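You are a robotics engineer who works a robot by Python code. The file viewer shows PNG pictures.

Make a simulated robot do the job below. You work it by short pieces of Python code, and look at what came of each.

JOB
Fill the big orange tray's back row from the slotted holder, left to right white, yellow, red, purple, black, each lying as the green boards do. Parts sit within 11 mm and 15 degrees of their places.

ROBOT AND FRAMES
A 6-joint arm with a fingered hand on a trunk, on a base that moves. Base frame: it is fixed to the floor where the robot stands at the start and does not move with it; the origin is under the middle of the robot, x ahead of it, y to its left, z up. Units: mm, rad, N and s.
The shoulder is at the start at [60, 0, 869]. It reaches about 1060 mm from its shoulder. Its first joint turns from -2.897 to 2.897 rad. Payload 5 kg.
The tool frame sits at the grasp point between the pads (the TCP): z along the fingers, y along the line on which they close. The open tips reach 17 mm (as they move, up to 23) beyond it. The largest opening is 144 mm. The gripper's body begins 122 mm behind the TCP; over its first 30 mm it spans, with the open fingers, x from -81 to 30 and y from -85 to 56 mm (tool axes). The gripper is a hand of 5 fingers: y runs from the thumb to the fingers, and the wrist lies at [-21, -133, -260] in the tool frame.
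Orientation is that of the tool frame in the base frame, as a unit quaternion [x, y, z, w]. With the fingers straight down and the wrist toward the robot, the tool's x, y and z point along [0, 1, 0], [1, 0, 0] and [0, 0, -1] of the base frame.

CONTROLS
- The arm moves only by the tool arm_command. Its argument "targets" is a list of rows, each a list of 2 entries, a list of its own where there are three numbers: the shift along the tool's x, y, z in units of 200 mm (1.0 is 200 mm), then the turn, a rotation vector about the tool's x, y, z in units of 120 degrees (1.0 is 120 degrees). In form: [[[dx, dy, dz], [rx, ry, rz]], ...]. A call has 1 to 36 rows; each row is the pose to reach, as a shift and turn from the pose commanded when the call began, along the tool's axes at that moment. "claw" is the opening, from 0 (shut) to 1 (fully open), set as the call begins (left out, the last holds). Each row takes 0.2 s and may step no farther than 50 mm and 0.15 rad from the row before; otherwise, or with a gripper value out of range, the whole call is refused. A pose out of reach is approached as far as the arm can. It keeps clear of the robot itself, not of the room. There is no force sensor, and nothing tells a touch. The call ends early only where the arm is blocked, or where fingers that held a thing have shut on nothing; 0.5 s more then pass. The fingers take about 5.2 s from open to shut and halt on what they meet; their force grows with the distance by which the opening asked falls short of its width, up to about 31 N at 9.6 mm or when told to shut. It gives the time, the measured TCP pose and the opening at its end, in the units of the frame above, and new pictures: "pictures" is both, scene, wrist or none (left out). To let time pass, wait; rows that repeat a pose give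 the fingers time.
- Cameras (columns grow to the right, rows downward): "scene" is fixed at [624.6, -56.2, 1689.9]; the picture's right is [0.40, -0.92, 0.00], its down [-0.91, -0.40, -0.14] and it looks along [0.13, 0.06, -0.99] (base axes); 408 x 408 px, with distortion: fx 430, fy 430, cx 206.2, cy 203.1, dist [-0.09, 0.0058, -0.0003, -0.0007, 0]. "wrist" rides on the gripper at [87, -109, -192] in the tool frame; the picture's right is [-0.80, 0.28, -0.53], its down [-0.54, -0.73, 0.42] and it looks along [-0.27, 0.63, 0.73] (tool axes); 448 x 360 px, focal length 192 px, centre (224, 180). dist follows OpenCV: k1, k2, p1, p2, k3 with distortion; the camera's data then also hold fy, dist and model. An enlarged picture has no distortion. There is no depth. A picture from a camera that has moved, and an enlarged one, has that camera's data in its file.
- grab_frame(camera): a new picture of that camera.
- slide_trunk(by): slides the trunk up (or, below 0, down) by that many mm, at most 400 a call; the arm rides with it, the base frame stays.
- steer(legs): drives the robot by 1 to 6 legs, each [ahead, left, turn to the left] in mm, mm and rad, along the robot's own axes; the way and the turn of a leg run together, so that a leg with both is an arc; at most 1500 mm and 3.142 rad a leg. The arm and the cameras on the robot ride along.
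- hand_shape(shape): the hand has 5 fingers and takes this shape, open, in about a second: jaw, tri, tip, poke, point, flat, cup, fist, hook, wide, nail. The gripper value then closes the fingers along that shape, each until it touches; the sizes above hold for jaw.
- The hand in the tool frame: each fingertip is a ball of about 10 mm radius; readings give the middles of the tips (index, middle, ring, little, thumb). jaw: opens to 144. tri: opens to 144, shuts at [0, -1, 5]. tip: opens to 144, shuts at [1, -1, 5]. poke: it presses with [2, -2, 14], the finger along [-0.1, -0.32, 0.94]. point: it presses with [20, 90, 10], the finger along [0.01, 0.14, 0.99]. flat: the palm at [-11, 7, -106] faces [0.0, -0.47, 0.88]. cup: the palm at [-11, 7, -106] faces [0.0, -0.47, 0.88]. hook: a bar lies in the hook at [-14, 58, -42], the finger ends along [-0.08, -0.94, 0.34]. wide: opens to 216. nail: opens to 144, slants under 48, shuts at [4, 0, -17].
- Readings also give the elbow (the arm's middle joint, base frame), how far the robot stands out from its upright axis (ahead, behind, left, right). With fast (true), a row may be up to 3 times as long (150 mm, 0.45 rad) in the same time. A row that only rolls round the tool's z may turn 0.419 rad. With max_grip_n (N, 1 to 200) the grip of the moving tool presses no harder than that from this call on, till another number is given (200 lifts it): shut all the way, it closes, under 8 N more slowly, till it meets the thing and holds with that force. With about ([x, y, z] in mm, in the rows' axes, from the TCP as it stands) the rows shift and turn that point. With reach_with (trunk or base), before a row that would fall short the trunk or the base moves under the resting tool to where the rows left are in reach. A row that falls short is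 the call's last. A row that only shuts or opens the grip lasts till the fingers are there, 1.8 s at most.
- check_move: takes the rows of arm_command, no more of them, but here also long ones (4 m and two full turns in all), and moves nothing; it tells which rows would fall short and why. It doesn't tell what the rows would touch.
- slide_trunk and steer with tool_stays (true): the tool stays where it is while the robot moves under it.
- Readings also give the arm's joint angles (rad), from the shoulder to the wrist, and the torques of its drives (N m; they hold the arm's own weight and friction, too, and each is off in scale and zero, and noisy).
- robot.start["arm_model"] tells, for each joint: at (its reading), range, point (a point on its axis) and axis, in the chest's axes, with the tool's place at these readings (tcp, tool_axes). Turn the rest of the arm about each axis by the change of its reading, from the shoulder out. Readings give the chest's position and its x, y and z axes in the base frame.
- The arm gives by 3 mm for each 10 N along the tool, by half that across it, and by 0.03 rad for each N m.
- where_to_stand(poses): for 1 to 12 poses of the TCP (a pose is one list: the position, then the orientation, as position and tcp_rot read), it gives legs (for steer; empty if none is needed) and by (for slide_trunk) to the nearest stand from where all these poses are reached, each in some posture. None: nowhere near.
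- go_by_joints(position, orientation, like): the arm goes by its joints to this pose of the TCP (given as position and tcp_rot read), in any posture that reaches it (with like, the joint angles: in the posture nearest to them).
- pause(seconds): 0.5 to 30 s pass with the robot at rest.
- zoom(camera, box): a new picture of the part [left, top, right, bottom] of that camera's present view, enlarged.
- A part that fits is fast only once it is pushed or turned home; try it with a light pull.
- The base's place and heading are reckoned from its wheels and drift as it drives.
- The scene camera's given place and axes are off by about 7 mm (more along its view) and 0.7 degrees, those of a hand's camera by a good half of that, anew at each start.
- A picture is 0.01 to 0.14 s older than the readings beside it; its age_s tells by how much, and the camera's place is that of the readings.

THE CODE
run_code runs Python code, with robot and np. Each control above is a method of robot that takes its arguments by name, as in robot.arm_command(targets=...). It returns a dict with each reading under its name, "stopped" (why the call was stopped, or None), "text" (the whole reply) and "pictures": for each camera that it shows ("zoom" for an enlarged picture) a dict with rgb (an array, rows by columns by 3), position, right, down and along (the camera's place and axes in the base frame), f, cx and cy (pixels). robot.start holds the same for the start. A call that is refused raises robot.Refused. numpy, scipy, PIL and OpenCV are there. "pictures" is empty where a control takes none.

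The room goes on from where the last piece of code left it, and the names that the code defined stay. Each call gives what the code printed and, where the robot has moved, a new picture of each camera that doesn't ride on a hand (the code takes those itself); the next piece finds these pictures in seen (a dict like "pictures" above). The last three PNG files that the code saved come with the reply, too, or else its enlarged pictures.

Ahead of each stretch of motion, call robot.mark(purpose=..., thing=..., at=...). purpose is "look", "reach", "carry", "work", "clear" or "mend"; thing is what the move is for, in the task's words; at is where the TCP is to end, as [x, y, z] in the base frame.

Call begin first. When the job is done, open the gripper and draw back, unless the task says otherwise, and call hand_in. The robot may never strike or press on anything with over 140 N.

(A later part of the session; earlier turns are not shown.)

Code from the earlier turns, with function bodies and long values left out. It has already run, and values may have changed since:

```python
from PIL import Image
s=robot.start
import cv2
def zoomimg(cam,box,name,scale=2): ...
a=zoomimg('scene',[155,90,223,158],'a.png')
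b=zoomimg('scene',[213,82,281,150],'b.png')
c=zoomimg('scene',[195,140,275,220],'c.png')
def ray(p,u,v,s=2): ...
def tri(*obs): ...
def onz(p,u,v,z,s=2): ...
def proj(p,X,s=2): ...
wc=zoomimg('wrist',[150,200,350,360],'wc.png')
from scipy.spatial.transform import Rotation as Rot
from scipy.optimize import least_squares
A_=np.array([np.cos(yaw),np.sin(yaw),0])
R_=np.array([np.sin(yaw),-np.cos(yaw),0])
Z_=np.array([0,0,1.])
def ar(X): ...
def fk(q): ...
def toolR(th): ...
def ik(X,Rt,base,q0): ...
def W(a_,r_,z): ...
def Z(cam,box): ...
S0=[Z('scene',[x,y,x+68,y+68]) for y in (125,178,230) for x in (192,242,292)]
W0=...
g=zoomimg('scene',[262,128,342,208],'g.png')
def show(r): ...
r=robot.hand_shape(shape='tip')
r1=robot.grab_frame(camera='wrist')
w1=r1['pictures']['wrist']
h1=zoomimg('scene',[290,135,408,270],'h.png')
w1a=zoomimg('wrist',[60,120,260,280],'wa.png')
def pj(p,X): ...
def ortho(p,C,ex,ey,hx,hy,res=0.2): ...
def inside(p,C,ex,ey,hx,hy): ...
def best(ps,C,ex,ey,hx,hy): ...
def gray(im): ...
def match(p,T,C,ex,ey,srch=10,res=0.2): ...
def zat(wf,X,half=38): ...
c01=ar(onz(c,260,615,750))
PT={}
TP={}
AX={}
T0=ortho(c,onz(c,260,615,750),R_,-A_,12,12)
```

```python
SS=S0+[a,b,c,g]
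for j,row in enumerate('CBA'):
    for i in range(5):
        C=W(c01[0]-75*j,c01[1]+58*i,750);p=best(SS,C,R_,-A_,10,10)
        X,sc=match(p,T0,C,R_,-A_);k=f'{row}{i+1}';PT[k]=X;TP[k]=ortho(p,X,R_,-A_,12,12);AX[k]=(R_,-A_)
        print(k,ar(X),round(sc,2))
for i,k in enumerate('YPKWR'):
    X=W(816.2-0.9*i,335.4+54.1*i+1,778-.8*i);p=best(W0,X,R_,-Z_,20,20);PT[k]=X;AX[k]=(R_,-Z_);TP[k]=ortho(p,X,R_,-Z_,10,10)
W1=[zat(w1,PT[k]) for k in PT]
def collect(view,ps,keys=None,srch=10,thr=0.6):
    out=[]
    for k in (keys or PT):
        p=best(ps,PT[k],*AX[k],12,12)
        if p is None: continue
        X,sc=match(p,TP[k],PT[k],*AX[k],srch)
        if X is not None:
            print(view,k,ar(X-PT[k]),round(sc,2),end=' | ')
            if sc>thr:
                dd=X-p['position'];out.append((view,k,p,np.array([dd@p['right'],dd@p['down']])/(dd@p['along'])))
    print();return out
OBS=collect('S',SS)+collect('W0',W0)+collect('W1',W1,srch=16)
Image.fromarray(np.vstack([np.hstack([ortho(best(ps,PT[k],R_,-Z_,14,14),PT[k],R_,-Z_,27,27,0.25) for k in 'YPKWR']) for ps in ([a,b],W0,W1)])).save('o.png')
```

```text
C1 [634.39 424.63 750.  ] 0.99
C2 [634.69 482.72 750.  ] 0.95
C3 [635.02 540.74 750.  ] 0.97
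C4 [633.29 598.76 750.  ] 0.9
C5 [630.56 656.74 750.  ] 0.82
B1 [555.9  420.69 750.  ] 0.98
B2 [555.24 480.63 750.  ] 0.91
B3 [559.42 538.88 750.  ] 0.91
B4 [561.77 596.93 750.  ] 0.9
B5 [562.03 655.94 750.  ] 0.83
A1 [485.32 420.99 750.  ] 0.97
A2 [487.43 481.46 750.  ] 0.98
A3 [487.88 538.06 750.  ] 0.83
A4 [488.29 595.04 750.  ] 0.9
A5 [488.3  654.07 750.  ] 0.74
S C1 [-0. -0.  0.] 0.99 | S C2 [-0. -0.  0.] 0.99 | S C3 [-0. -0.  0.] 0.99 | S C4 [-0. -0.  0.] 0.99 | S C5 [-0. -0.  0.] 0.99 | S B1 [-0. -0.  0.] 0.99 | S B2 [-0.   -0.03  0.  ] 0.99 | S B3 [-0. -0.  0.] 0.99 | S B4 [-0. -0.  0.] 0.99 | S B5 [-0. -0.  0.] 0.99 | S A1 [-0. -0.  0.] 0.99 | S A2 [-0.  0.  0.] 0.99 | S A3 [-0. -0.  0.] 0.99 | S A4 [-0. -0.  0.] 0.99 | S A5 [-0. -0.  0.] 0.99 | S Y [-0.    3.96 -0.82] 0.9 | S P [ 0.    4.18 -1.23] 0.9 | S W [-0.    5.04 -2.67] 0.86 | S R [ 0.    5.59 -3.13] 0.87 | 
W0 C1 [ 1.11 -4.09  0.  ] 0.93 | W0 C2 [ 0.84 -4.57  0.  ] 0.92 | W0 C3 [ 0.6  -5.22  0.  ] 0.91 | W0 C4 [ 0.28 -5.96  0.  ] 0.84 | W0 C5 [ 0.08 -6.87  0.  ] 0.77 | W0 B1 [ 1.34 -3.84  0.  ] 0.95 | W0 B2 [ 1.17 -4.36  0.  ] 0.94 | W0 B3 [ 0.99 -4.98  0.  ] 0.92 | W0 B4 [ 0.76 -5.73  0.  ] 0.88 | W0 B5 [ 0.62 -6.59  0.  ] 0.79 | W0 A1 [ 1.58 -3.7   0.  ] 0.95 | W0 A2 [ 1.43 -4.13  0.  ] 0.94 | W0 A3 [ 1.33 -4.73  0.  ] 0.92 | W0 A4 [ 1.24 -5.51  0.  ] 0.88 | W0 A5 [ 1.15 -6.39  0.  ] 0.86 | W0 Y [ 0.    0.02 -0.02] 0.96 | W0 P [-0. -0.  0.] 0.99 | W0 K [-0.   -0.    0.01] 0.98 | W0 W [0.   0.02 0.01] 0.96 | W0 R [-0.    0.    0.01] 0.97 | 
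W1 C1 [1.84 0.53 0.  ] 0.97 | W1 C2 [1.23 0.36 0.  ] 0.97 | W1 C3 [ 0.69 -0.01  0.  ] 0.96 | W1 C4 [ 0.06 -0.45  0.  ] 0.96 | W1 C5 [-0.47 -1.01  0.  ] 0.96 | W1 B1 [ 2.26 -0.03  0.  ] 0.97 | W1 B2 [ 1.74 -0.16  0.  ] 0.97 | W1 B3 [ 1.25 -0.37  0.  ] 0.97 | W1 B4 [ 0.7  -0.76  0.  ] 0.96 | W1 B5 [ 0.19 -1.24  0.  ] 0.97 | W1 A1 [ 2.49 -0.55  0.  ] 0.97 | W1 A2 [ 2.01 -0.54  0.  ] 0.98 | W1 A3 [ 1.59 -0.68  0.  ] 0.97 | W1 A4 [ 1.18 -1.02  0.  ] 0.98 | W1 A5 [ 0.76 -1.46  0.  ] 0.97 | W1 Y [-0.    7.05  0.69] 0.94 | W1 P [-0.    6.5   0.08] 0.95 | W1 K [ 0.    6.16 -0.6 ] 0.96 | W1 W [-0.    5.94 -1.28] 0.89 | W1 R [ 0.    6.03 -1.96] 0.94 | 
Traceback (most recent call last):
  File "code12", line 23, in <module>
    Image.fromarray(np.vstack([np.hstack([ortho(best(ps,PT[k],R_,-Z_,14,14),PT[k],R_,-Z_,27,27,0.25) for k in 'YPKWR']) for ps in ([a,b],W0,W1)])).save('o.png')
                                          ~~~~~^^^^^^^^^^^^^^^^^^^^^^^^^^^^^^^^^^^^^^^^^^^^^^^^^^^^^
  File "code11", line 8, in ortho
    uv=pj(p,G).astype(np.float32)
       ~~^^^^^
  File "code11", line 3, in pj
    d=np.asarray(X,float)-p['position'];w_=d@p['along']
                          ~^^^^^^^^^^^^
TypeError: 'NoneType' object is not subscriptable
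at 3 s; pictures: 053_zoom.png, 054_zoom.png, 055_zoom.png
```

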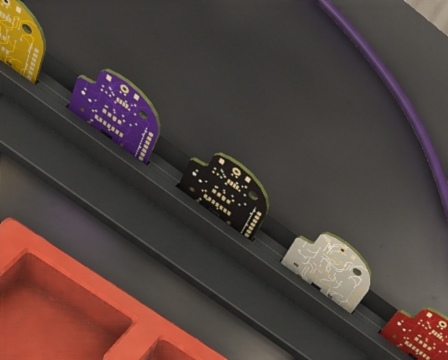

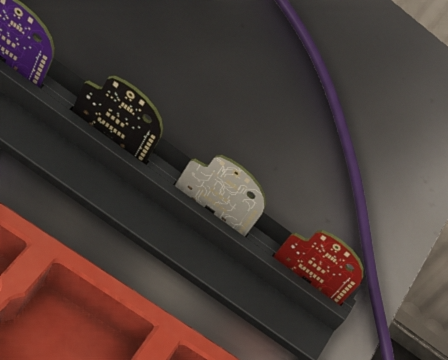

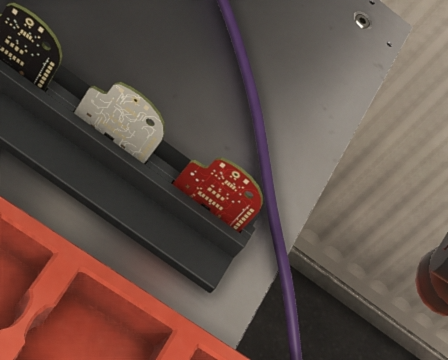

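```python
from scipy.spatial.transform import Slerp
from scipy.interpolate import PchipInterpolator
last=r
def pose_of(r): return np.array(r['position'],float),Rot.from_quat(r['tcp_rot']).as_matrix()
CMD=pose_of(last)
def mkrows(poses,p0=None):
    P0,R0=p0 or CMD
    return [[(R0.T@(P-P0)/200).tolist(),(Rot.from_matrix(R0.T@Rm).as_rotvec()/np.radians(120)).tolist()] for P,Rm in poses]
def path(wps,n,p0=None,ease=True):
    ps=[p0 or CMD]+list(wps);P=np.array([p[0] for p in ps]);R0=ps[0][1]
    V=np.array([Rot.from_matrix(R0.T@p[1]).as_rotvec() for p in ps])
    D=np.hstack([P,V*250]);t=np.r_[0,np.cumsum(np.linalg.norm(np.diff(D,axis=0),axis=1)+1e-6)]
    f=PchipInterpolator(t,D);u=np.arange(1,n+1)/n
    if ease: u=0.25*u+0.75*(3*u**2-2*u**3)
    return [(x[:3],R0@Rot.from_rotvec(x[3:]/250).as_matrix()) for x in f(u*t[-1])]
def run(poses,**kw):
    global CMD,last
    r=robot.arm_command(targets=mkrows(poses),**kw);last=r
    CMD=poses[-1] if r['stopped'] is None else pose_of(r)
    P,Rm=pose_of(r)
    print('stop',r['stopped'],'t',r['time'],'at',ar(P),'err',ar(P-poses[-1][0]),'rot err deg',np.degrees(Rot.from_matrix(poses[-1][1].T@Rm).as_rotvec()),'open',r['opening'],'tips',r['fingertips'][0],r['fingertips'][4])
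    print('   q',r['joint angles'],'tau',r['joint torques'],'base',r['robot x, y, heading'],'chest',r['chest position'])
    return r
tgt=W(812,503,845)
robot.mark(purpose='reach',thing='white board',at=W(812,503,785).round().tolist())
r=run(path([(W(780,513,885),toolR(0)),(tgt,toolR(0))],17),claw=0.2,max_grip_n=10,pictures='wrist')
w2=r['pictures']['wrist'];Image.fromarray(w2['rgb']).resize((896,720),Image.LANCZOS).save('w.png')
```

```text
stop None t 8.0 at [811.39 502.73 845.7 ] err [-0.61 -0.27  0.7 ] rot err deg [-0.06 -0.1  -0.19] open 28.8 tips [5.4, 23.3, 5.7] [-0.3, -25.2, 4.6]
   q [0.244, 0.323, 0.0, 1.552, 0.04, 0.75, -0.574] tau [-1.01, -28.79, 0.1, -17.51, 0.66, -1.72, 0.04] base [273.9, -299.6, 0.561] chest [277.7, -296.1, 868.4]
at 8 s; pictures: scene, w.png
```

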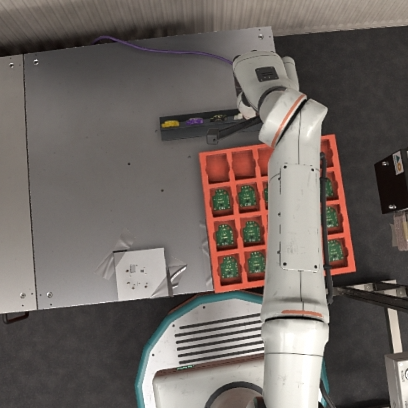

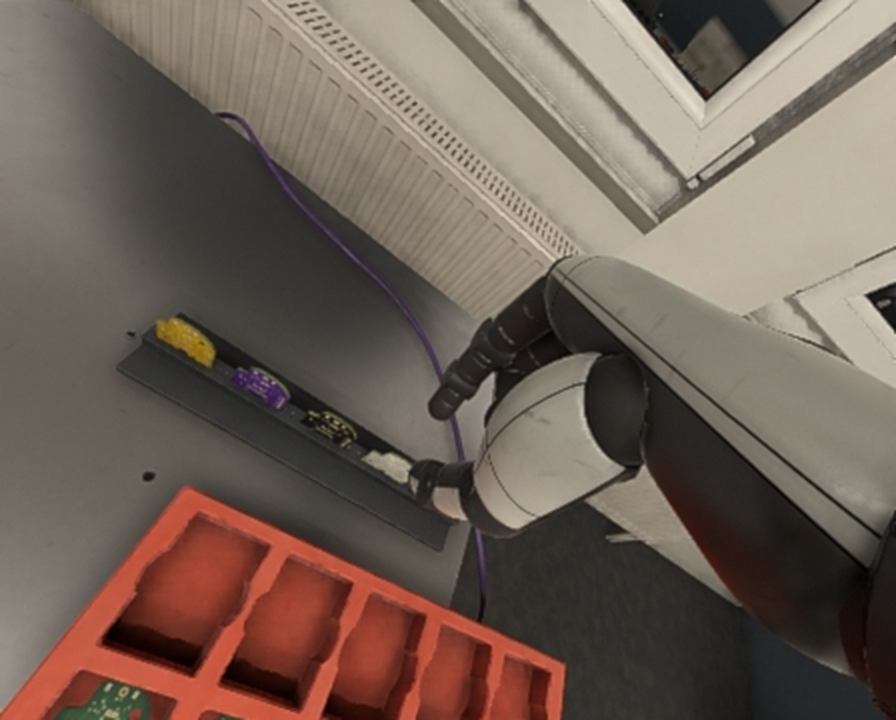

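```python
W2=[zat(w2,PT[k]) for k in 'YPKW']+[zat(w2,W(704,425+58*i,766),45) for i in range(5)]
o2=collect('W2',W2,keys='YPKW')
pose2=pose_of(r);tips2=r['fingertips']
zf=zat(w2,pose2[0],38)
def draw(p,pts,name,circ=None,lines=None,s=2):
    im=cv2.resize(p['rgb'],None,fx=s,fy=s,interpolation=cv2.INTER_CUBIC)
    im=(255*(im/255.)**0.75).astype(np.uint8)
    U=lambda X:tuple(int(v) for v in np.round(((pj(p,X)+.5)*s-.5)*16))
    for X in pts: cv2.circle(im,U(X),32,(0,255,255),-1,cv2.LINE_AA,4)
    for X,rad in (circ or []):
        cv2.circle(im,U(X),int(16*s*p['f']*rad/((X-p['position'])@p['along'])),(0,255,0),1,cv2.LINE_AA,4)
    for L in (lines or []):
        for X,Y in zip(L[:-1],L[1:]): cv2.line(im,U(X),U(Y),(0,255,255),1,cv2.LINE_AA,4)
    if name: Image.fromarray(im).save(name)
    return im
def tipsW(r):
    P,Rm=pose_of(r);return [P+Rm@np.array(r['fingertips'][i]) for i in (0,4)]
draw(zf,tipsW(r),'f.png',[(t,10) for t in tipsW(r)])
W1p=[best(W1,W(704,425+58*i,766),R_,-A_,25,35) for i in range(5)]
rows=[]
for ps in (SS,W0,W1+[w1a],W2):
    row=[]
    for i in range(5):
        C=W(704,425+58*i,766);p=ps[int(np.argmax([inside(p,C,R_,-A_,25,35) for p in ps]))]
        row.append(ortho(p,C,R_,-A_,29,42,0.3))
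    rows.append(np.hstack(row))
Image.fromarray(np.vstack(rows)).save('o.png')
```

```text
W2 Y [-0.    9.36  6.51] 0.84 | W2 P [-0.    7.57  5.63] 0.91 | W2 K [-0.    6.25  4.54] 0.93 | W2 W [0.   5.38 3.31] 0.51 |
at 8 s; pictures: f.png, o.png
```

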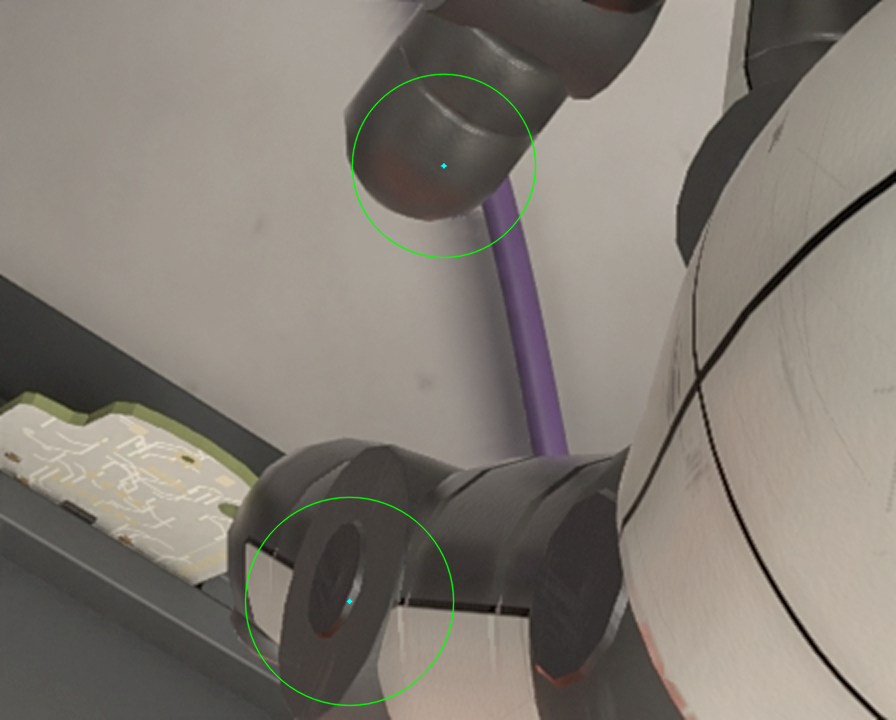

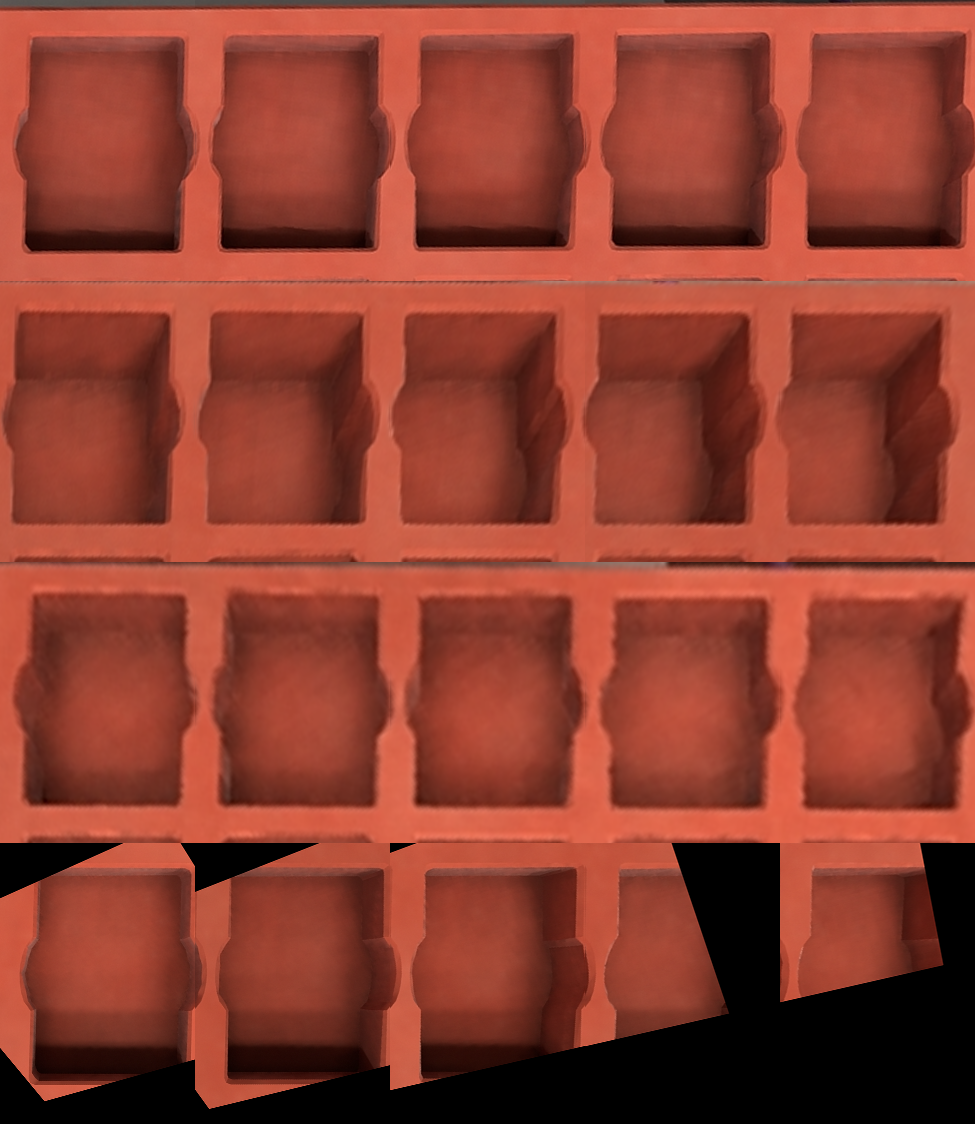

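```python
OBS+=o2
def addobs(view,k,p,X):
    dd=X-p['position'];OBS.append((view,k,p,np.array([dd@p['right'],dd@p['down']])/(dd@p['along'])))
def addpx(view,k,p,u,v,s=2):
    c_,d_=ray(p,u,v,s);addobs(view,k,p,c_+300*d_)
# top ring of C1
X=onz(c,252,520,750);PT['C1t']=X;AX['C1t']=(R_,-A_);TP['C1t']=ortho(c,X,R_,-A_,8,3.4)
W2.append(zat(w2,X))
for v,ps in (('S',SS),('W0',W0),('W1',W1),('W2',W2)):
    p=best(ps,X,R_,-A_,5,3);Y,sc=match(p,TP['C1t'],X,R_,-A_,7);print(v,ar(Y-X),sc)
    if sc>.6: addobs(v,'C1t',p,Y)
# pocket corners picked in o.png
pk={'S':(0,c,{'p1BL':(30,37),'p1BR':(186,36),'p1FL':(23,252),'p2BL':(223,36),'p2BR':(382,34),'p2FL':(218,251),'p3BL':(419,34),'p3BR':(577,33),'p3FL':(413,250),'p5BL':(811,32)}),
'W2':(3,w2,{'p1BL':(36,868),'p1BR':(192,868),'p1FL':(31,1084),'p2BL':(230,868),'p2BR':(387,868),'p2FL':(224,1083),'p3BL':(424,869),'p3BR':(582,868),'p3FL':(419,1081),'p5BL':(811,869)})}
for v,(row,p,dd) in pk.items():
    for k,(u,vv) in dd.items():
        i=int(k[1])-1;X=W(704-(vv-281*row-140)*.3,425+58*i+(u-195*i-97)*.3,766);PT.setdefault(k,X);addobs(v,k,p,X)
FING=[]
def addfing(p,X,u,v,sig,s=2):
    c_,d_=ray(p,u,v,s);Rc=np.column_stack([p['right'],p['down'],p['along']]);dc=Rc.T@d_
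    FING.append((Rc.T@(X-c_),dc[:2]/dc[2],sig))
tw=tipsW(r);addfing(zf,tw[0],430,135,0.003);addfing(zf,tw[1],330,548,0.008)
def BA():
    views=sorted({o[0] for o in OBS});keys=sorted({o[1] for o in OBS});nv=len(views)
    def cam(v,p,x):
        Rc=Rot.from_matrix(np.column_stack([p['right'],p['down'],p['along']])).as_matrix();C=np.array(p['position'],float)
        e=x[6+6*views.index(v):][:6]
        if v!='S': C=C+Rc@x[:3];Rc=Rc@Rot.from_rotvec(x[3:6]/1000).as_matrix()
        return C+e[:3],Rot.from_rotvec(e[3:]/1000).as_matrix()@Rc
    vp={o[0]:o[2] for o in OBS}
    gi=[i for i,k in enumerate(keys) if k[0] in 'ABC' and len(k)>1];pi=[i for i,k in enumerate(keys) if k[0]=='p']
    def f(x):
        X=x[6+6*nv:].reshape(-1,3);cs={v:cam(v,vp[v],x) for v in views};res=[]
        for v,k,p,uv in OBS:
            C,Rc=cs[v];dc=Rc.T@(X[keys.index(k)]-C);res+=list((dc[:2]/dc[2]-uv)*dc[2]/(0.5 if k[0]=='p' else 0.15))
        for Xc,uv,sig in FING:
            dc=Rot.from_rotvec(x[3:6]/1000).as_matrix().T@(Xc-x[:3]);res+=list((dc[:2]/dc[2]-uv)/sig)
        res+=list(x[:3]/2.5)+list(x[3:6]/4.5)
        for i,v in enumerate(views):
            sg=[8,8,10,8,8,12] if v=='S' else [6,6,.7,1.5,1.5,10] if v=='W0' else [.5,.5,.5,1.2,1.2,1.2]
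            res+=list(x[6+6*i:][:6]/sg)
        res+=list((X[gi,2]-X[gi,2].mean())/.15)+list((X[pi,2]-X[pi,2].mean())/.15)
        return np.array(res)
    o=least_squares(f,np.r_[np.zeros(6+6*nv),np.concatenate([PT[k] for k in keys])],loss='soft_l1')
    x=o.x;sd=np.sqrt(np.diag(np.linalg.inv(o.jac.T@o.jac)))
    print('cost',o.cost,len(o.fun),'max',np.abs(o.fun).max(),'mount',x[:6],sd[:6],'fing',o.fun[2*len(OBS):][:2*len(FING)])
    for i,v in enumerate(views): print(v,x[6+6*i:][:6])
    return x[:6],x[6+6*views.index('S'):][:6],dict(zip(keys,x[6+6*nv:].reshape(-1,3))),dict(zip(keys,sd[6+6*nv:].reshape(-1,3)))
MO,SE,XP,SD=BA()
for k in XP: print(k,ar(XP[k]),SD[k])
```

```text
S [0.01 0.02 0.  ] 0.9910369515419006
W0 [ 1.05 -4.13  0.  ] 0.9383683204650879
W1 [1.68 0.69 0.  ] 0.9685580134391785
W2 [3.99 1.95 0.  ] 0.9700830578804016
cost 7.292165809642146 232 max 1.9742234481849872 mount [-0.69  3.   -1.25 -0.83  8.88 -2.96] [0.79 0.95 2.75 2.11 1.97 2.56] fing [-0.13 -0.06  0.27  0.86]
S [ 7.33  1.44 -1.1  -4.05  4.3  -7.69]
W0 [ 3.75  0.65  0.04 -0.53  0.6  -8.61]
W1 [ 0.02 -0.02  0.08  0.19 -0.67  1.01]
W2 [-0.06  0.01 -0.1   0.09  0.16 -0.8 ]
A1 [486.53 424.64 747.05] [1.87 1.15 2.57]
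A2 [488.15 485.31 747.05] [1.88 1.1  2.57]
A3 [488.16 542.06 747.05] [1.9  1.08 2.57]
A4 [488.12 599.16 747.05] [1.94 1.1  2.56]
A5 [487.68 658.36 747.05] [2.   1.15 2.56]
B1 [557.22 424.88 747.06] [1.85 1.04 2.57]
B2 [556.1  484.9  747.06] [1.86 0.99 2.57]
B3 [559.85 543.32 747.06] [1.89 0.97 2.56]
B4 [561.74 601.5  747.06] [1.94 0.99 2.56]
B5 [561.55 660.65 747.07] [2.   1.04 2.56]
C1 [635.78 429.4  747.06] [1.86 0.95 2.57]
C1t [656.77 430.86 747.07] [1.87 0.94 2.56]
C2 [635.63 487.57 747.06] [1.87 0.91 2.56]
C3 [635.53 545.66 747.07] [1.91 0.89 2.56]
C4 [633.33 603.78 747.05] [1.95 0.91 2.56]
C5 [630.17 661.85 747.06] [2.02 0.97 2.56]
K [814.93 455.06 773.85] [2.   0.94 2.55]
P [816.58 400.75 774.03] [1.99 1.   2.56]
R [811.35 563.5  773.7 ] [2.05 0.91 2.55]
W [812.99 509.27 773.9 ] [2.01 0.91 2.55]
Y [818.2  346.44 774.22] [2.   1.08 2.56]
p1BL [736.14 410.02 764.86] [1.93 1.03 2.63]
p1BR [736.09 456.87 764.86] [1.94 0.96 2.63]
p1FL [671.53 407.9  764.86] [1.89 1.02 2.63]
p2BL [736.06 467.65 764.86] [1.94 0.95 2.63]
p2BR [736.11 515.17 764.86] [1.97 0.93 2.63]
p2FL [671.51 465.64 764.86] [1.89 0.96 2.63]
p3BL [735.89 525.81 764.86] [1.97 0.93 2.63]
p3BR [735.99 573.39 764.87] [2.01 0.95 2.63]
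p3FL [671.74 523.79 764.86] [1.92 0.95 2.63]
p5BL [735.67 642.33 764.86] [2.08 1.02 2.63]
at 8 s; pictures: 068_zoom.png
```

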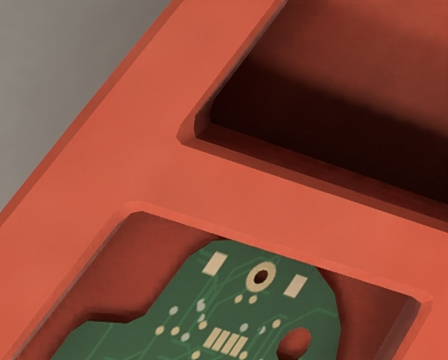

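```python
def fix(p):
    p=dict(p);Rc=Rot.from_matrix(np.column_stack([p['right'],p['down'],p['along']])).as_matrix();C=np.array(p['position'],float)
    if C[2]>1600: C=C+SE[:3];Rc=Rot.from_rotvec(SE[3:]/1000).as_matrix()@Rc
    else: C=C+Rc@MO[:3];Rc=Rc@Rot.from_rotvec(MO[3:]/1000).as_matrix()
    p.update(position=C,right=Rc[:,0],down=Rc[:,1],along=Rc[:,2]);return p
HR=XP['R']-XP['Y'];HR[2]=0;HR/=np.linalg.norm(HR);HA=np.cross(Z_,HR);print(np.degrees(np.arctan2(HA[1],HA[0])))
def grid(im,res,step=10):
    im=(255*(im/255.)**0.7).astype(np.uint8);H,Wd=im.shape[:2];cy,cx=H//2,Wd//2;n=int(round(step/res));o=im.copy()
    for k in range(-8,9):
        cv2.line(o,(cx+k*n,0),(cx+k*n,H),(0,255,255) if k else (255,0,255),1);cv2.line(o,(0,cy+k*n),(Wd,cy+k*n),(0,255,255) if k else (255,0,255),1)
    return cv2.addWeighted(im,.65,o,.35,0)
ims=[grid(ortho(fix(best(W1,XP[k],HR,-Z_,20,20)),XP[k],HR,-Z_,27,30,0.125),0.125) for k in 'YWR']+[grid(ortho(fix(c),XP['C2'],HR,-HA,27,30,0.125),.125)]
Image.fromarray(np.vstack([np.hstack(ims[:2]),np.hstack(ims[2:])])).save('o.png')
st=dict(position=s['position'],tcp_rot=s['tcp_rot'],fingertips=s['fingertips'])
draw(fix(wc),tipsW(st),'f.png',[(t,10) for t in tipsW(st)])
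st=dict(position=[807.1,-203.3,980.0],tcp_rot=[0.483,0.876,0,0],fingertips=[[2.2,76.1,6.5],0,0,0,[-0.5,-83.5,3.1]])
i1=draw(fix(w1a),tipsW(st),None,[(t,10) for t in tipsW(st)],s=4)[300:700,1392:]
i2=draw(fix(h1),tipsW(st),None,[(t,10) for t in tipsW(st)],s=4)
Image.fromarray(np.hstack([i1,i2[50:450,250:650],i2[1100:1500,500:900]])).save('f2.png')
```

```text
29.692380923193184
at 8 s; pictures: o.png, f.png, f2.png
```

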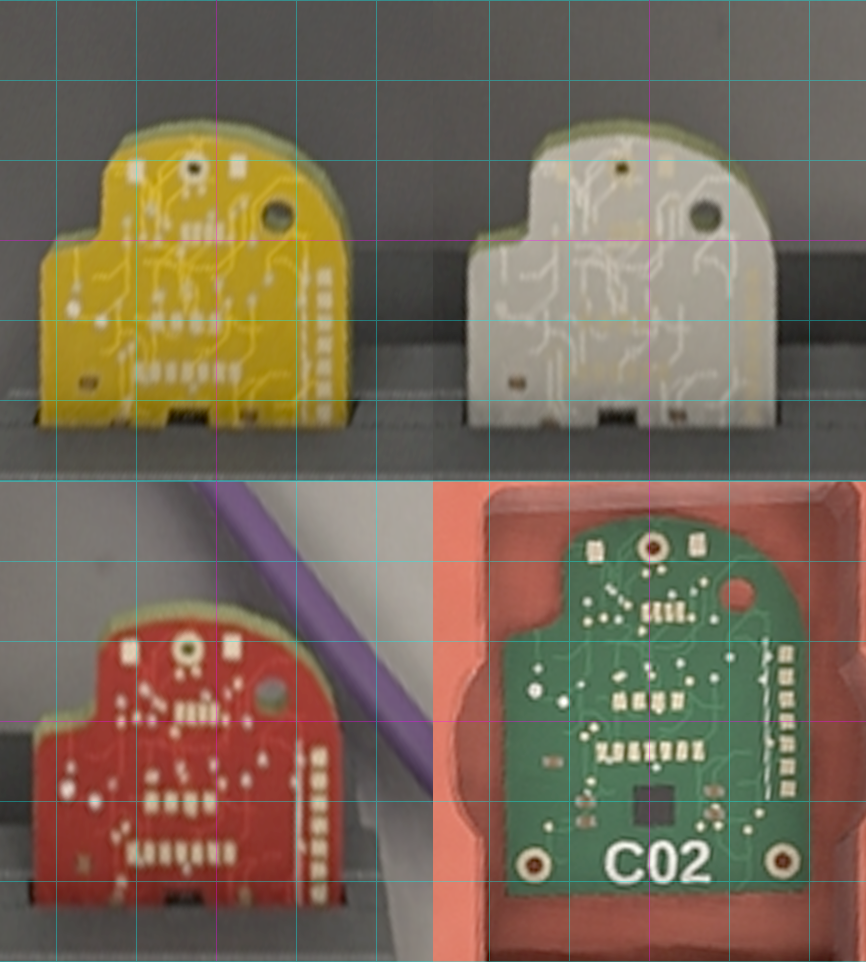

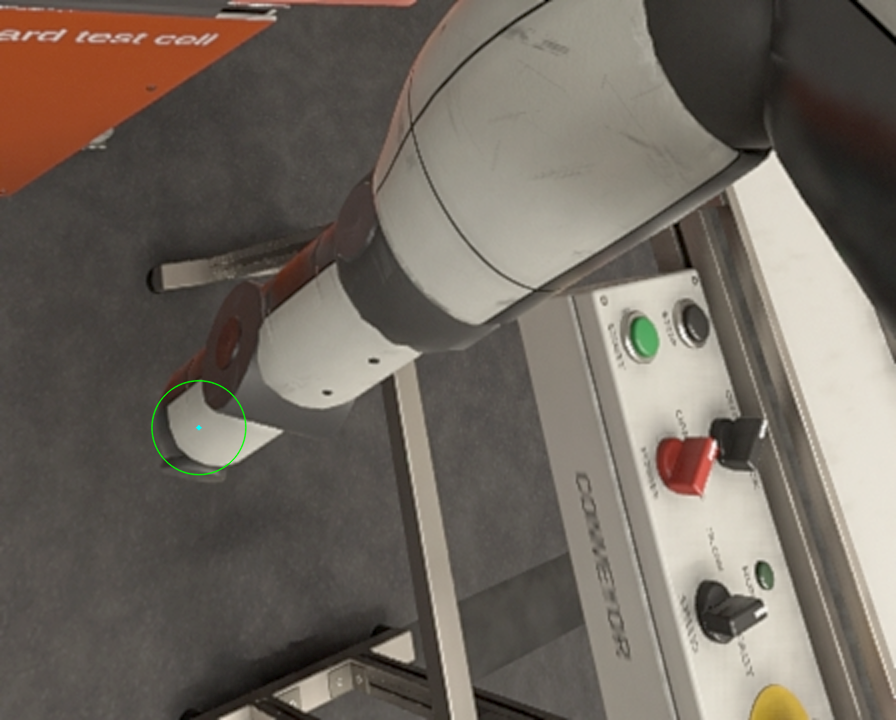

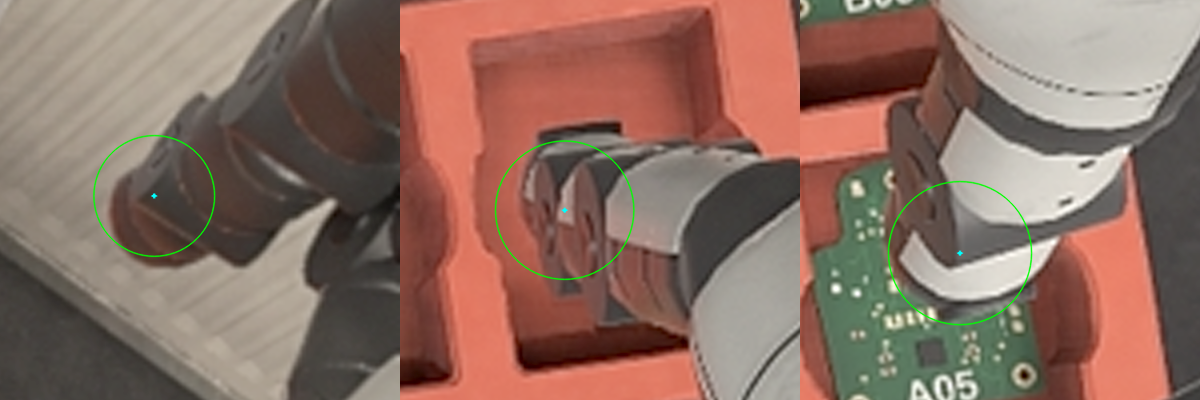

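```python
FING=[]
addfing(zf,tw[0],430,135,0.005);addfing(zf,tw[1],330,548,0.012)
addfing(w1a,tipsW(st)[0],780,255,0.005)
addfing(wc,tipsW(s)[1],207,428,0.006)
MO,SE,XP,SD=BA()
for k in ['W','C1','p1BL','p1FL']: print(k,ar(XP[k]),SD[k])
P2,R2=pose2
zz=zoomimg('wrist',[200,120,320,230],'f.png')
for nm,(u,v) in {'tip':(441,408),'mid':(462,375),'pip':(497,338),'mcp':(560,290)}.items():
    c_,d_=ray(fix(w2),u,v);ct=R2.T@(c_-P2);dt=R2.T@d_
    print(nm,[ct+dt*(x-ct[0])/dt[0] for x in (5,10,15)])
```

```text
cost 8.888179523773946 236 max 1.9400428051931096 mount [-1.8   2.09 -2.34 -0.69  8.73 -3.03] [0.98 1.27 2.35 2.09 1.98 2.52] fing [ 0.84  0.61  0.63  0.8  -0.94 -1.07 -0.51  0.09]
S [ 6.25  2.54 -0.51 -3.89  4.4  -7.53]
W0 [ 2.94  0.17  0.04 -0.59  0.61 -8.63]
W1 [ 0.04 -0.03  0.07  0.17 -0.72  0.98]
W2 [-0.08  0.02 -0.09  0.1   0.18 -0.82]
W [812.64 507.54 774.51] [1.66 1.11 2.55]
C1 [635.43 427.7  747.68] [1.48 1.1  2.56]
p1BL [735.79 408.31 765.45] [1.57 1.18 2.62]
p1FL [671.17 406.2  765.46] [1.52 1.16 2.62]
tip [array([ 5.  , 26.28, 11.37]), array([10.  , 18.13, -0.73]), array([ 15.  ,   9.99, -12.83])]
mid [array([ 5.  , 47.92, -3.29]), array([ 10.  ,  38.48, -14.51]), array([ 15.  ,  29.04, -25.74])]
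pip [array([  5.  ,  62.26, -35.82]), array([ 10.  ,  51.97, -45.1 ]), array([ 15.  ,  41.67, -54.38])]
mcp [array([  5.  ,  64.4 , -88.61]), array([ 10.  ,  53.98, -94.74]), array([  15.  ,   43.56, -100.86])]
at 8 s; pictures: f.png
```

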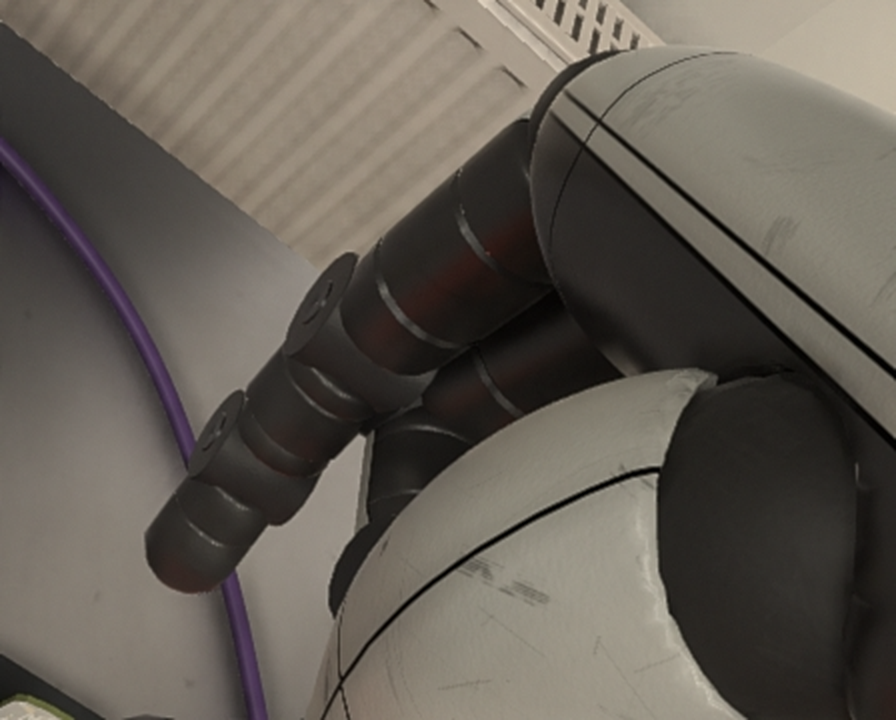

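```python
HR=XP['R']-XP['Y'];HR[2]=0;HR/=np.linalg.norm(HR);HA=np.cross(Z_,HR)
def boardR(th):
    th=np.radians(th);z=-Z_*np.cos(th)-HA*np.sin(th);y=HA*np.cos(th)-Z_*np.sin(th)
    return np.column_stack([np.cross(y,z),y,z])
def frame_y(y):
    y=np.array(y,float);y/=np.linalg.norm(y);x=np.cross(y,[0,0,1]);x/=np.linalg.norm(x);return np.column_stack([x,y,np.cross(x,y)])
G=frame_y([3,22,1]);GP=np.array([1.5,-1,5.2])   # pinch frame in the tool
OFF={'Y':-2.8,'P':-3.0,'K':-3.2,'W':-3.4,'R':-3.5}
def pinch(k): return XP[k]+OFF[k]*HR+0.9*HA+4*Z_
def tool_at(X,th):
    Rt=boardR(th)@G.T;return X-Rt@GP,Rt
pg=tool_at(pinch('W'),0)
robot.mark(purpose='reach',thing='white board',at=pg[0].round().tolist())
r=run(path([tool_at(pinch('W')+28*Z_,0),pg],8),claw=0.11,pictures='wrist')
OUT=np.array([[-19,-38.3],[19,-38.3],[19,-6],[17.5,-1.5],[14,3],[9,6.5],[4,8.5],[0,9],[-4,8.7],[-9,7],[-11,4],[-11.3,-4.5],[-17,-5],[-19,-7],[-19,-38.3]])
def outline(X,Rb,yoff=-0.9): return [X+Rb@np.array([-u,yoff,-v]) for u,v in OUT]
w3=r['pictures']['wrist'];z3=zat(w3,pinch('W'),38)
draw(fix(z3),tipsW(r),'f.png',[(t,10) for t in tipsW(r)],[outline(pinch('W'),boardR(0))])
W3=[zat(w3,PT[k]) for k in 'YPKW'];o3=collect('W3',W3,keys='YPK',srch=14)
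```

```text
stop None t 10.1 at [813.9  505.91 783.8 ] err [-0.25  0.11  0.06] rot err deg [0.33 0.04 0.24] open 23.2 tips [10.4, 9.7, 2.0] [1.2, -9.8, 1.9]
   q [0.211, 0.34, 0.0, 1.698, -0.072, 0.485, -0.19] tau [-0.96, -27.27, -0.01, -17.19, 0.07, -2.48, 0.04] base [273.9, -299.6, 0.561] chest [277.4, -296.2, 868.5]
W3 Y [ 0.   12.42  6.2 ] 0.85 | W3 P [-0.   10.33  5.83] 0.9 | W3 K [0.   8.58 5.28] 0.92 |
at 10 s; pictures: scene, f.png
```

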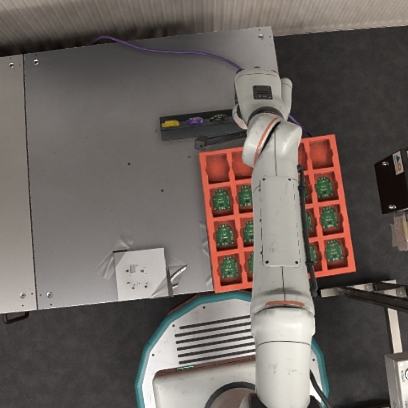

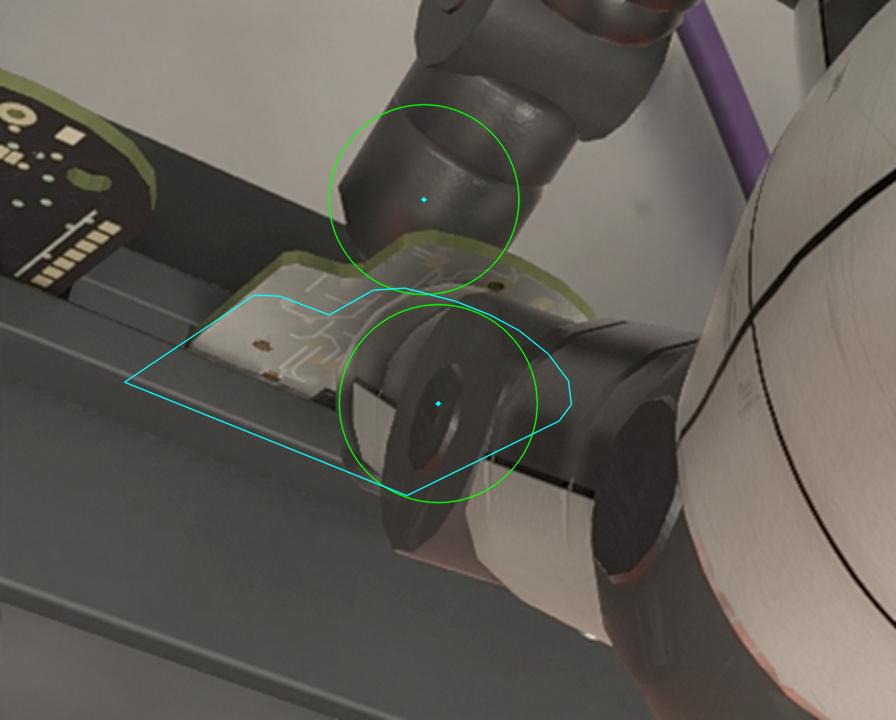

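```python
print(r['text'])
OBS+=o3
MO,SE,XP,SD=BA()
for k in ['W','C1','p1BL','p1FL']: print(k,ar(XP[k]),SD[k])
z4=zat(w3,pinch('K'),75)
draw(fix(z4),tipsW(r),'f.png',[(t,10) for t in tipsW(r)],[outline(pinch(k),boardR(0)) for k in 'YPKW'])
z5=zat(w3,pinch('W'),30);draw(z5,[],'f2.png')
zs=Z('scene',[155,75,255,175]);draw(fix(zs),[],'s.png',None,[outline(pinch(k),boardR(0)) for k in 'YPKW'])
```

```text
time: 10.1
position: [958.3, -6.1, 783.8]
tcp_rot: [0.561, 0.827, 0.018, 0.008]
opening: 23.2
shape: tip
fingertips: [[10.4, 9.7, 2.0], [-20.7, -7.2, -74.5], [-36.5, -8.8, -85.7], [-51.8, -9.5, -94.4], [1.2, -9.8, 1.9]]
joint angles: [0.211, 0.34, 0.0, 1.698, -0.072, 0.485, -0.19]
joint torques: [-0.96, -27.27, -0.01, -17.19, 0.07, -2.48, 0.04]
elbow: [476.2, -210.7, 1188.1]
joints allow a turn about the tool's z of: [0.0, 0.0]
trunk travel left (down, up): [-278.0, 312.0]
robot x, y, heading: [273.9, -299.6, 0.561]
stands out: [789.0, 319.0, 319.0, 319.0]
chest position: [277.4, -296.2, 868.5]
chest axes: [[0.8462, 0.5329, -0.0009], [-0.5329, 0.8462, -0.0001], [0.0007, 0.0006, 1.0]]
cost 13.039715903695086 248 max 2.2417766963985835 mount [-1.9   1.76 -3.02 -2.16 10.09 -1.22] [0.95 1.27 2.49 2.14 2.02 2.5 ] fing [ 0.7   0.51  0.61  0.72 -1.18 -1.14 -0.37 -0.25]
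S [  5.93   2.98  -0.91  -4.38   3.78 -10.08]
W0 [ 3.59  0.48  0.   -0.45  0.52 -8.49]
W1 [ 0.15 -0.05  0.06  0.07 -0.94  1.11]
W2 [ 0.26 -0.57  0.1  -0.59 -0.41 -0.77]
W3 [-0.72  0.7  -0.16  0.84  0.87 -0.25]
W [812.03 508.23 775.78] [1.64 1.17 2.54]
C1 [635.3  428.09 748.96] [1.52 1.12 2.55]
p1BL [735.53 408.96 766.78] [1.6  1.22 2.65]
p1FL [671.05 406.69 766.78] [1.56 1.18 2.64]
at 10 s; pictures: f.png, f2.png, s.png
```

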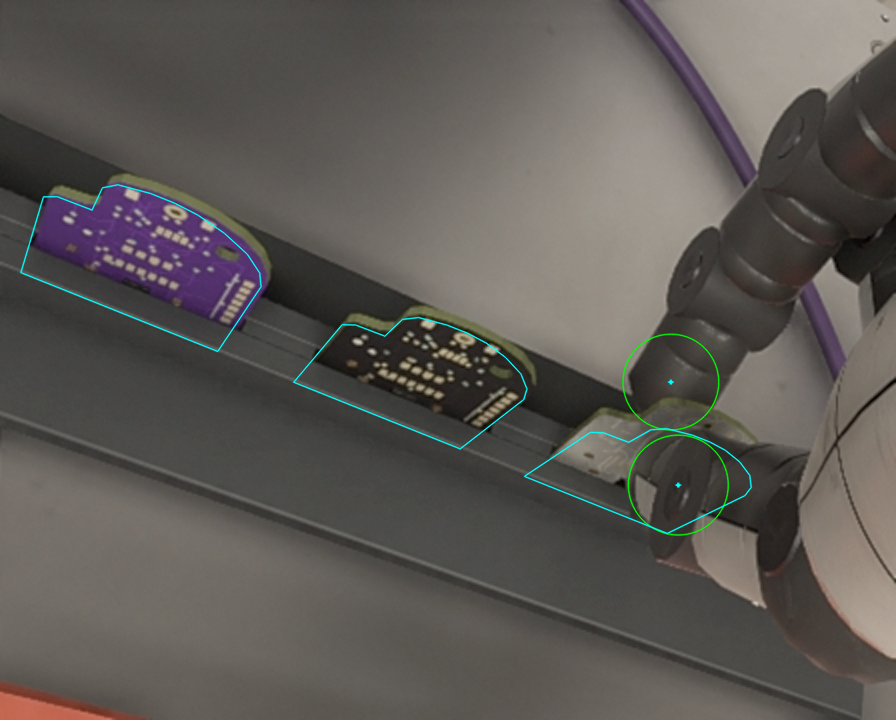

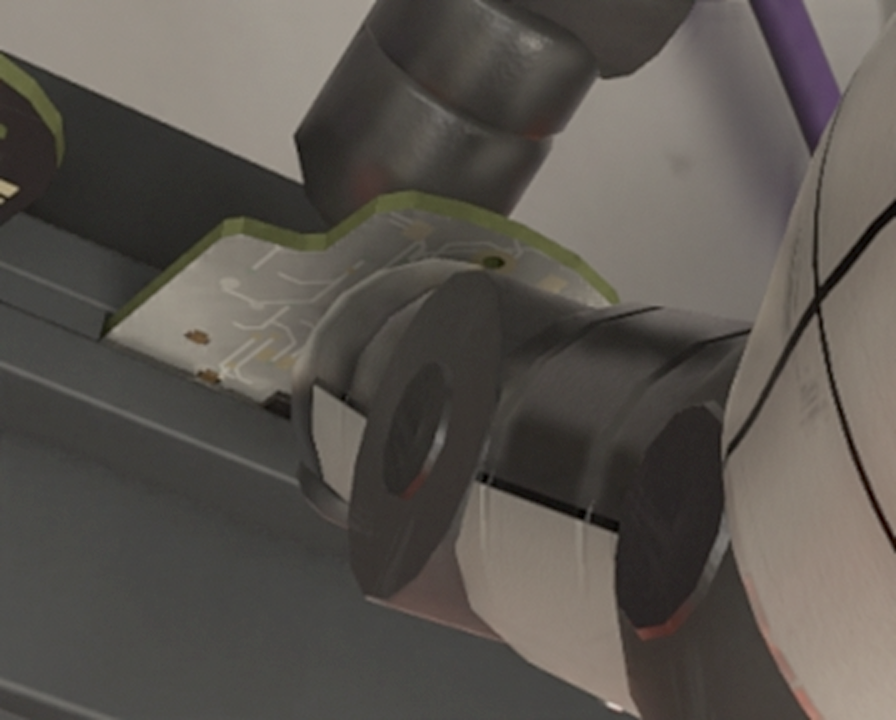

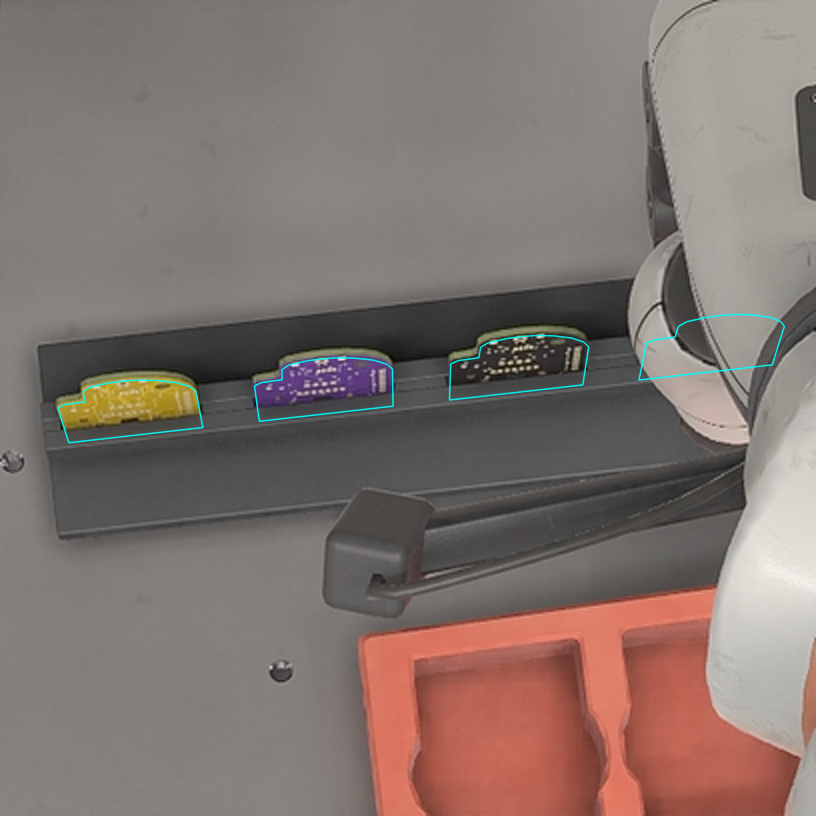

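```python
print(tips2)
def fitboard(p,pts,X0,R0,sp=4,sr=15):
    def mk(x): return X0+x[:3],R0@Rot.from_rotvec(np.radians(x[3:])).as_matrix()
    def f(x):
        X,Rb=mk(x);res=[]
        for (u,v),px in pts: res+=list((((pj(p,X+Rb@np.array([-u,-0.9,-v]))+.5)*2-.5)-px)/3)
        return np.r_[res,x[:3]/sp,x[3:]/sr]
    o=least_squares(f,np.zeros(6));print('fit',ar(o.x[:3]),o.x[3:],'sd',np.sqrt(np.diag(np.linalg.inv(o.jac.T@o.jac))),'res',o.fun[:-6])
    return mk(o.x)
pts=[((-17.3,-5.2),(240,232)),((-19.2,-7.5),(215,245)),((-11.6,-4.3),(322,249)),((0,5),(492,262)),((-13.1,-21.8),(197,337)),((-9,-27.2),(208,376)),((-7.3,4.6),(417,231)),((5.5,5.3),(553,282))]
Xb,Rb=fitboard(fix(z5),pts,pinch('W'),boardR(0))
for t in tipsW(r): print('tip in board frame',Rb.T@(t-Xb))
print([ar(x) for x in outline(Xb,Rb)[:2]],[ar(x) for x in outline(pinch('W'),boardR(0))[:2]])
draw(fix(z5),tipsW(r),'f.png',[(t,10) for t in tipsW(r)],[outline(Xb,Rb)])
```

```text
[[5.4, 23.3, 5.7], [-17.0, -4.2, -66.2], [-35.2, -9.9, -77.3], [-51.3, -10.9, -87.8], [-0.3, -25.2, 4.6]]
fit [ 3.14 -0.39  3.27] [ 5.89 -1.2  -0.26] sd [1.2  0.27 1.67 0.66 0.64 0.89] res [ 2.65  1.24 -0.33 -1.94 -2.69  2.42  0.81 -0.76 -0.11 -0.56  0.19  0.14
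 -0.53 -0.59 -0.02  0.11]
tip in board frame [ 7.41  8.95 -0.28]
tip in board frame [  1.15 -11.47   2.69]
[array([811.82, 486.15, 744.66]), array([810.84, 524.13, 745.44])] [array([812.74, 485.85, 741.48]), array([811.54, 523.83, 741.48])]
at 10 s; pictures: f.png
```

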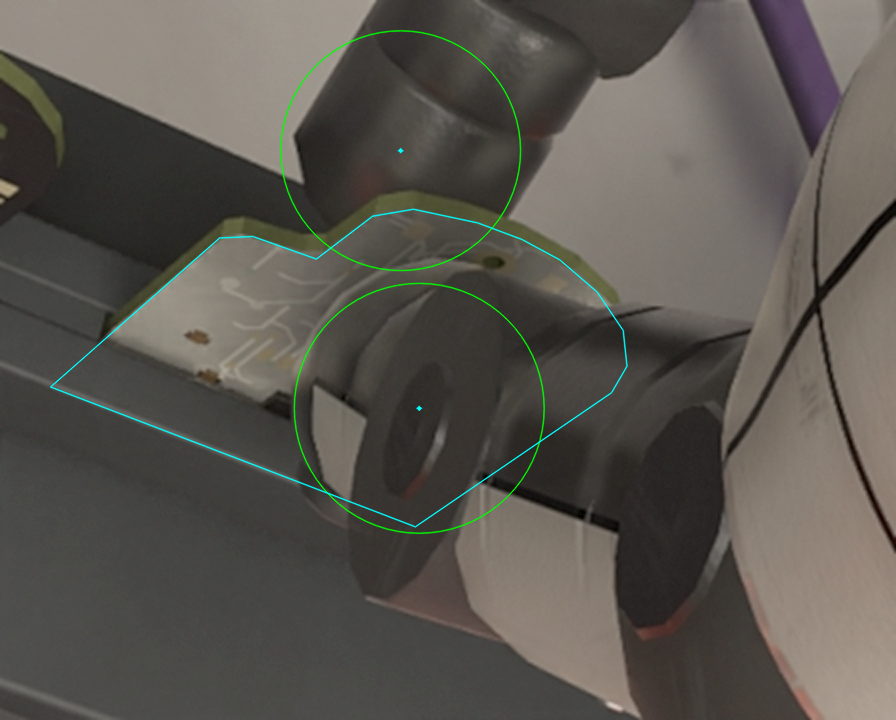

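```python
X0=CMD[0]+CMD[1]@GP
ps=[tool_at(X0+dz*Z_-da*HA,th) for dz,da,th in [(1,1,-2),(4,2,-4),(9,2,-4),(16,2,-4),(24,2,-4),(32,2,-4),(38,2,-4)]]
robot.mark(purpose='carry',thing='white board',at=W(695,431,787).round().tolist())
r=run(ps,claw=0,pictures='wrist');print(r['fingertips'])
w4=r['pictures']['wrist'];P4,R4=pose_of(r);z5=zat(w4,P4+R4@[0,0,12],34)
draw(fix(z5),tipsW(r),'f.png',[(t,10) for t in tipsW(r)])
z4=zat(w4,pinch('K'),90)
draw(fix(z4),[],'f2.png',None,[outline(pinch(k),boardR(0)) for k in 'YPK'])
```

```text
stop None t 12.2 at [812.33 503.31 820.9 ] err [ 0.54 -2.42 -0.87] rot err deg [-0.  -0.1  0.2] open 9.5 tips [1.8, 12.5, 5.3] [-0.9, -7.8, 3.0]
   q [0.215, 0.26, 0.0, 1.742, -0.024, 0.443, -0.209] tau [-0.3, -26.35, 0.14, -17.66, 0.45, -2.35, 0.0] base [273.9, -299.6, 0.561] chest [277.6, -296.1, 868.4]
[[1.8, 12.5, 5.3], [-12.4, -4.8, -79.4], [-35.0, -6.8, -89.7], [-51.6, -9.5, -97.9], [-0.9, -7.8, 3.0]]
at 12 s; pictures: scene, f.png, f2.png
```

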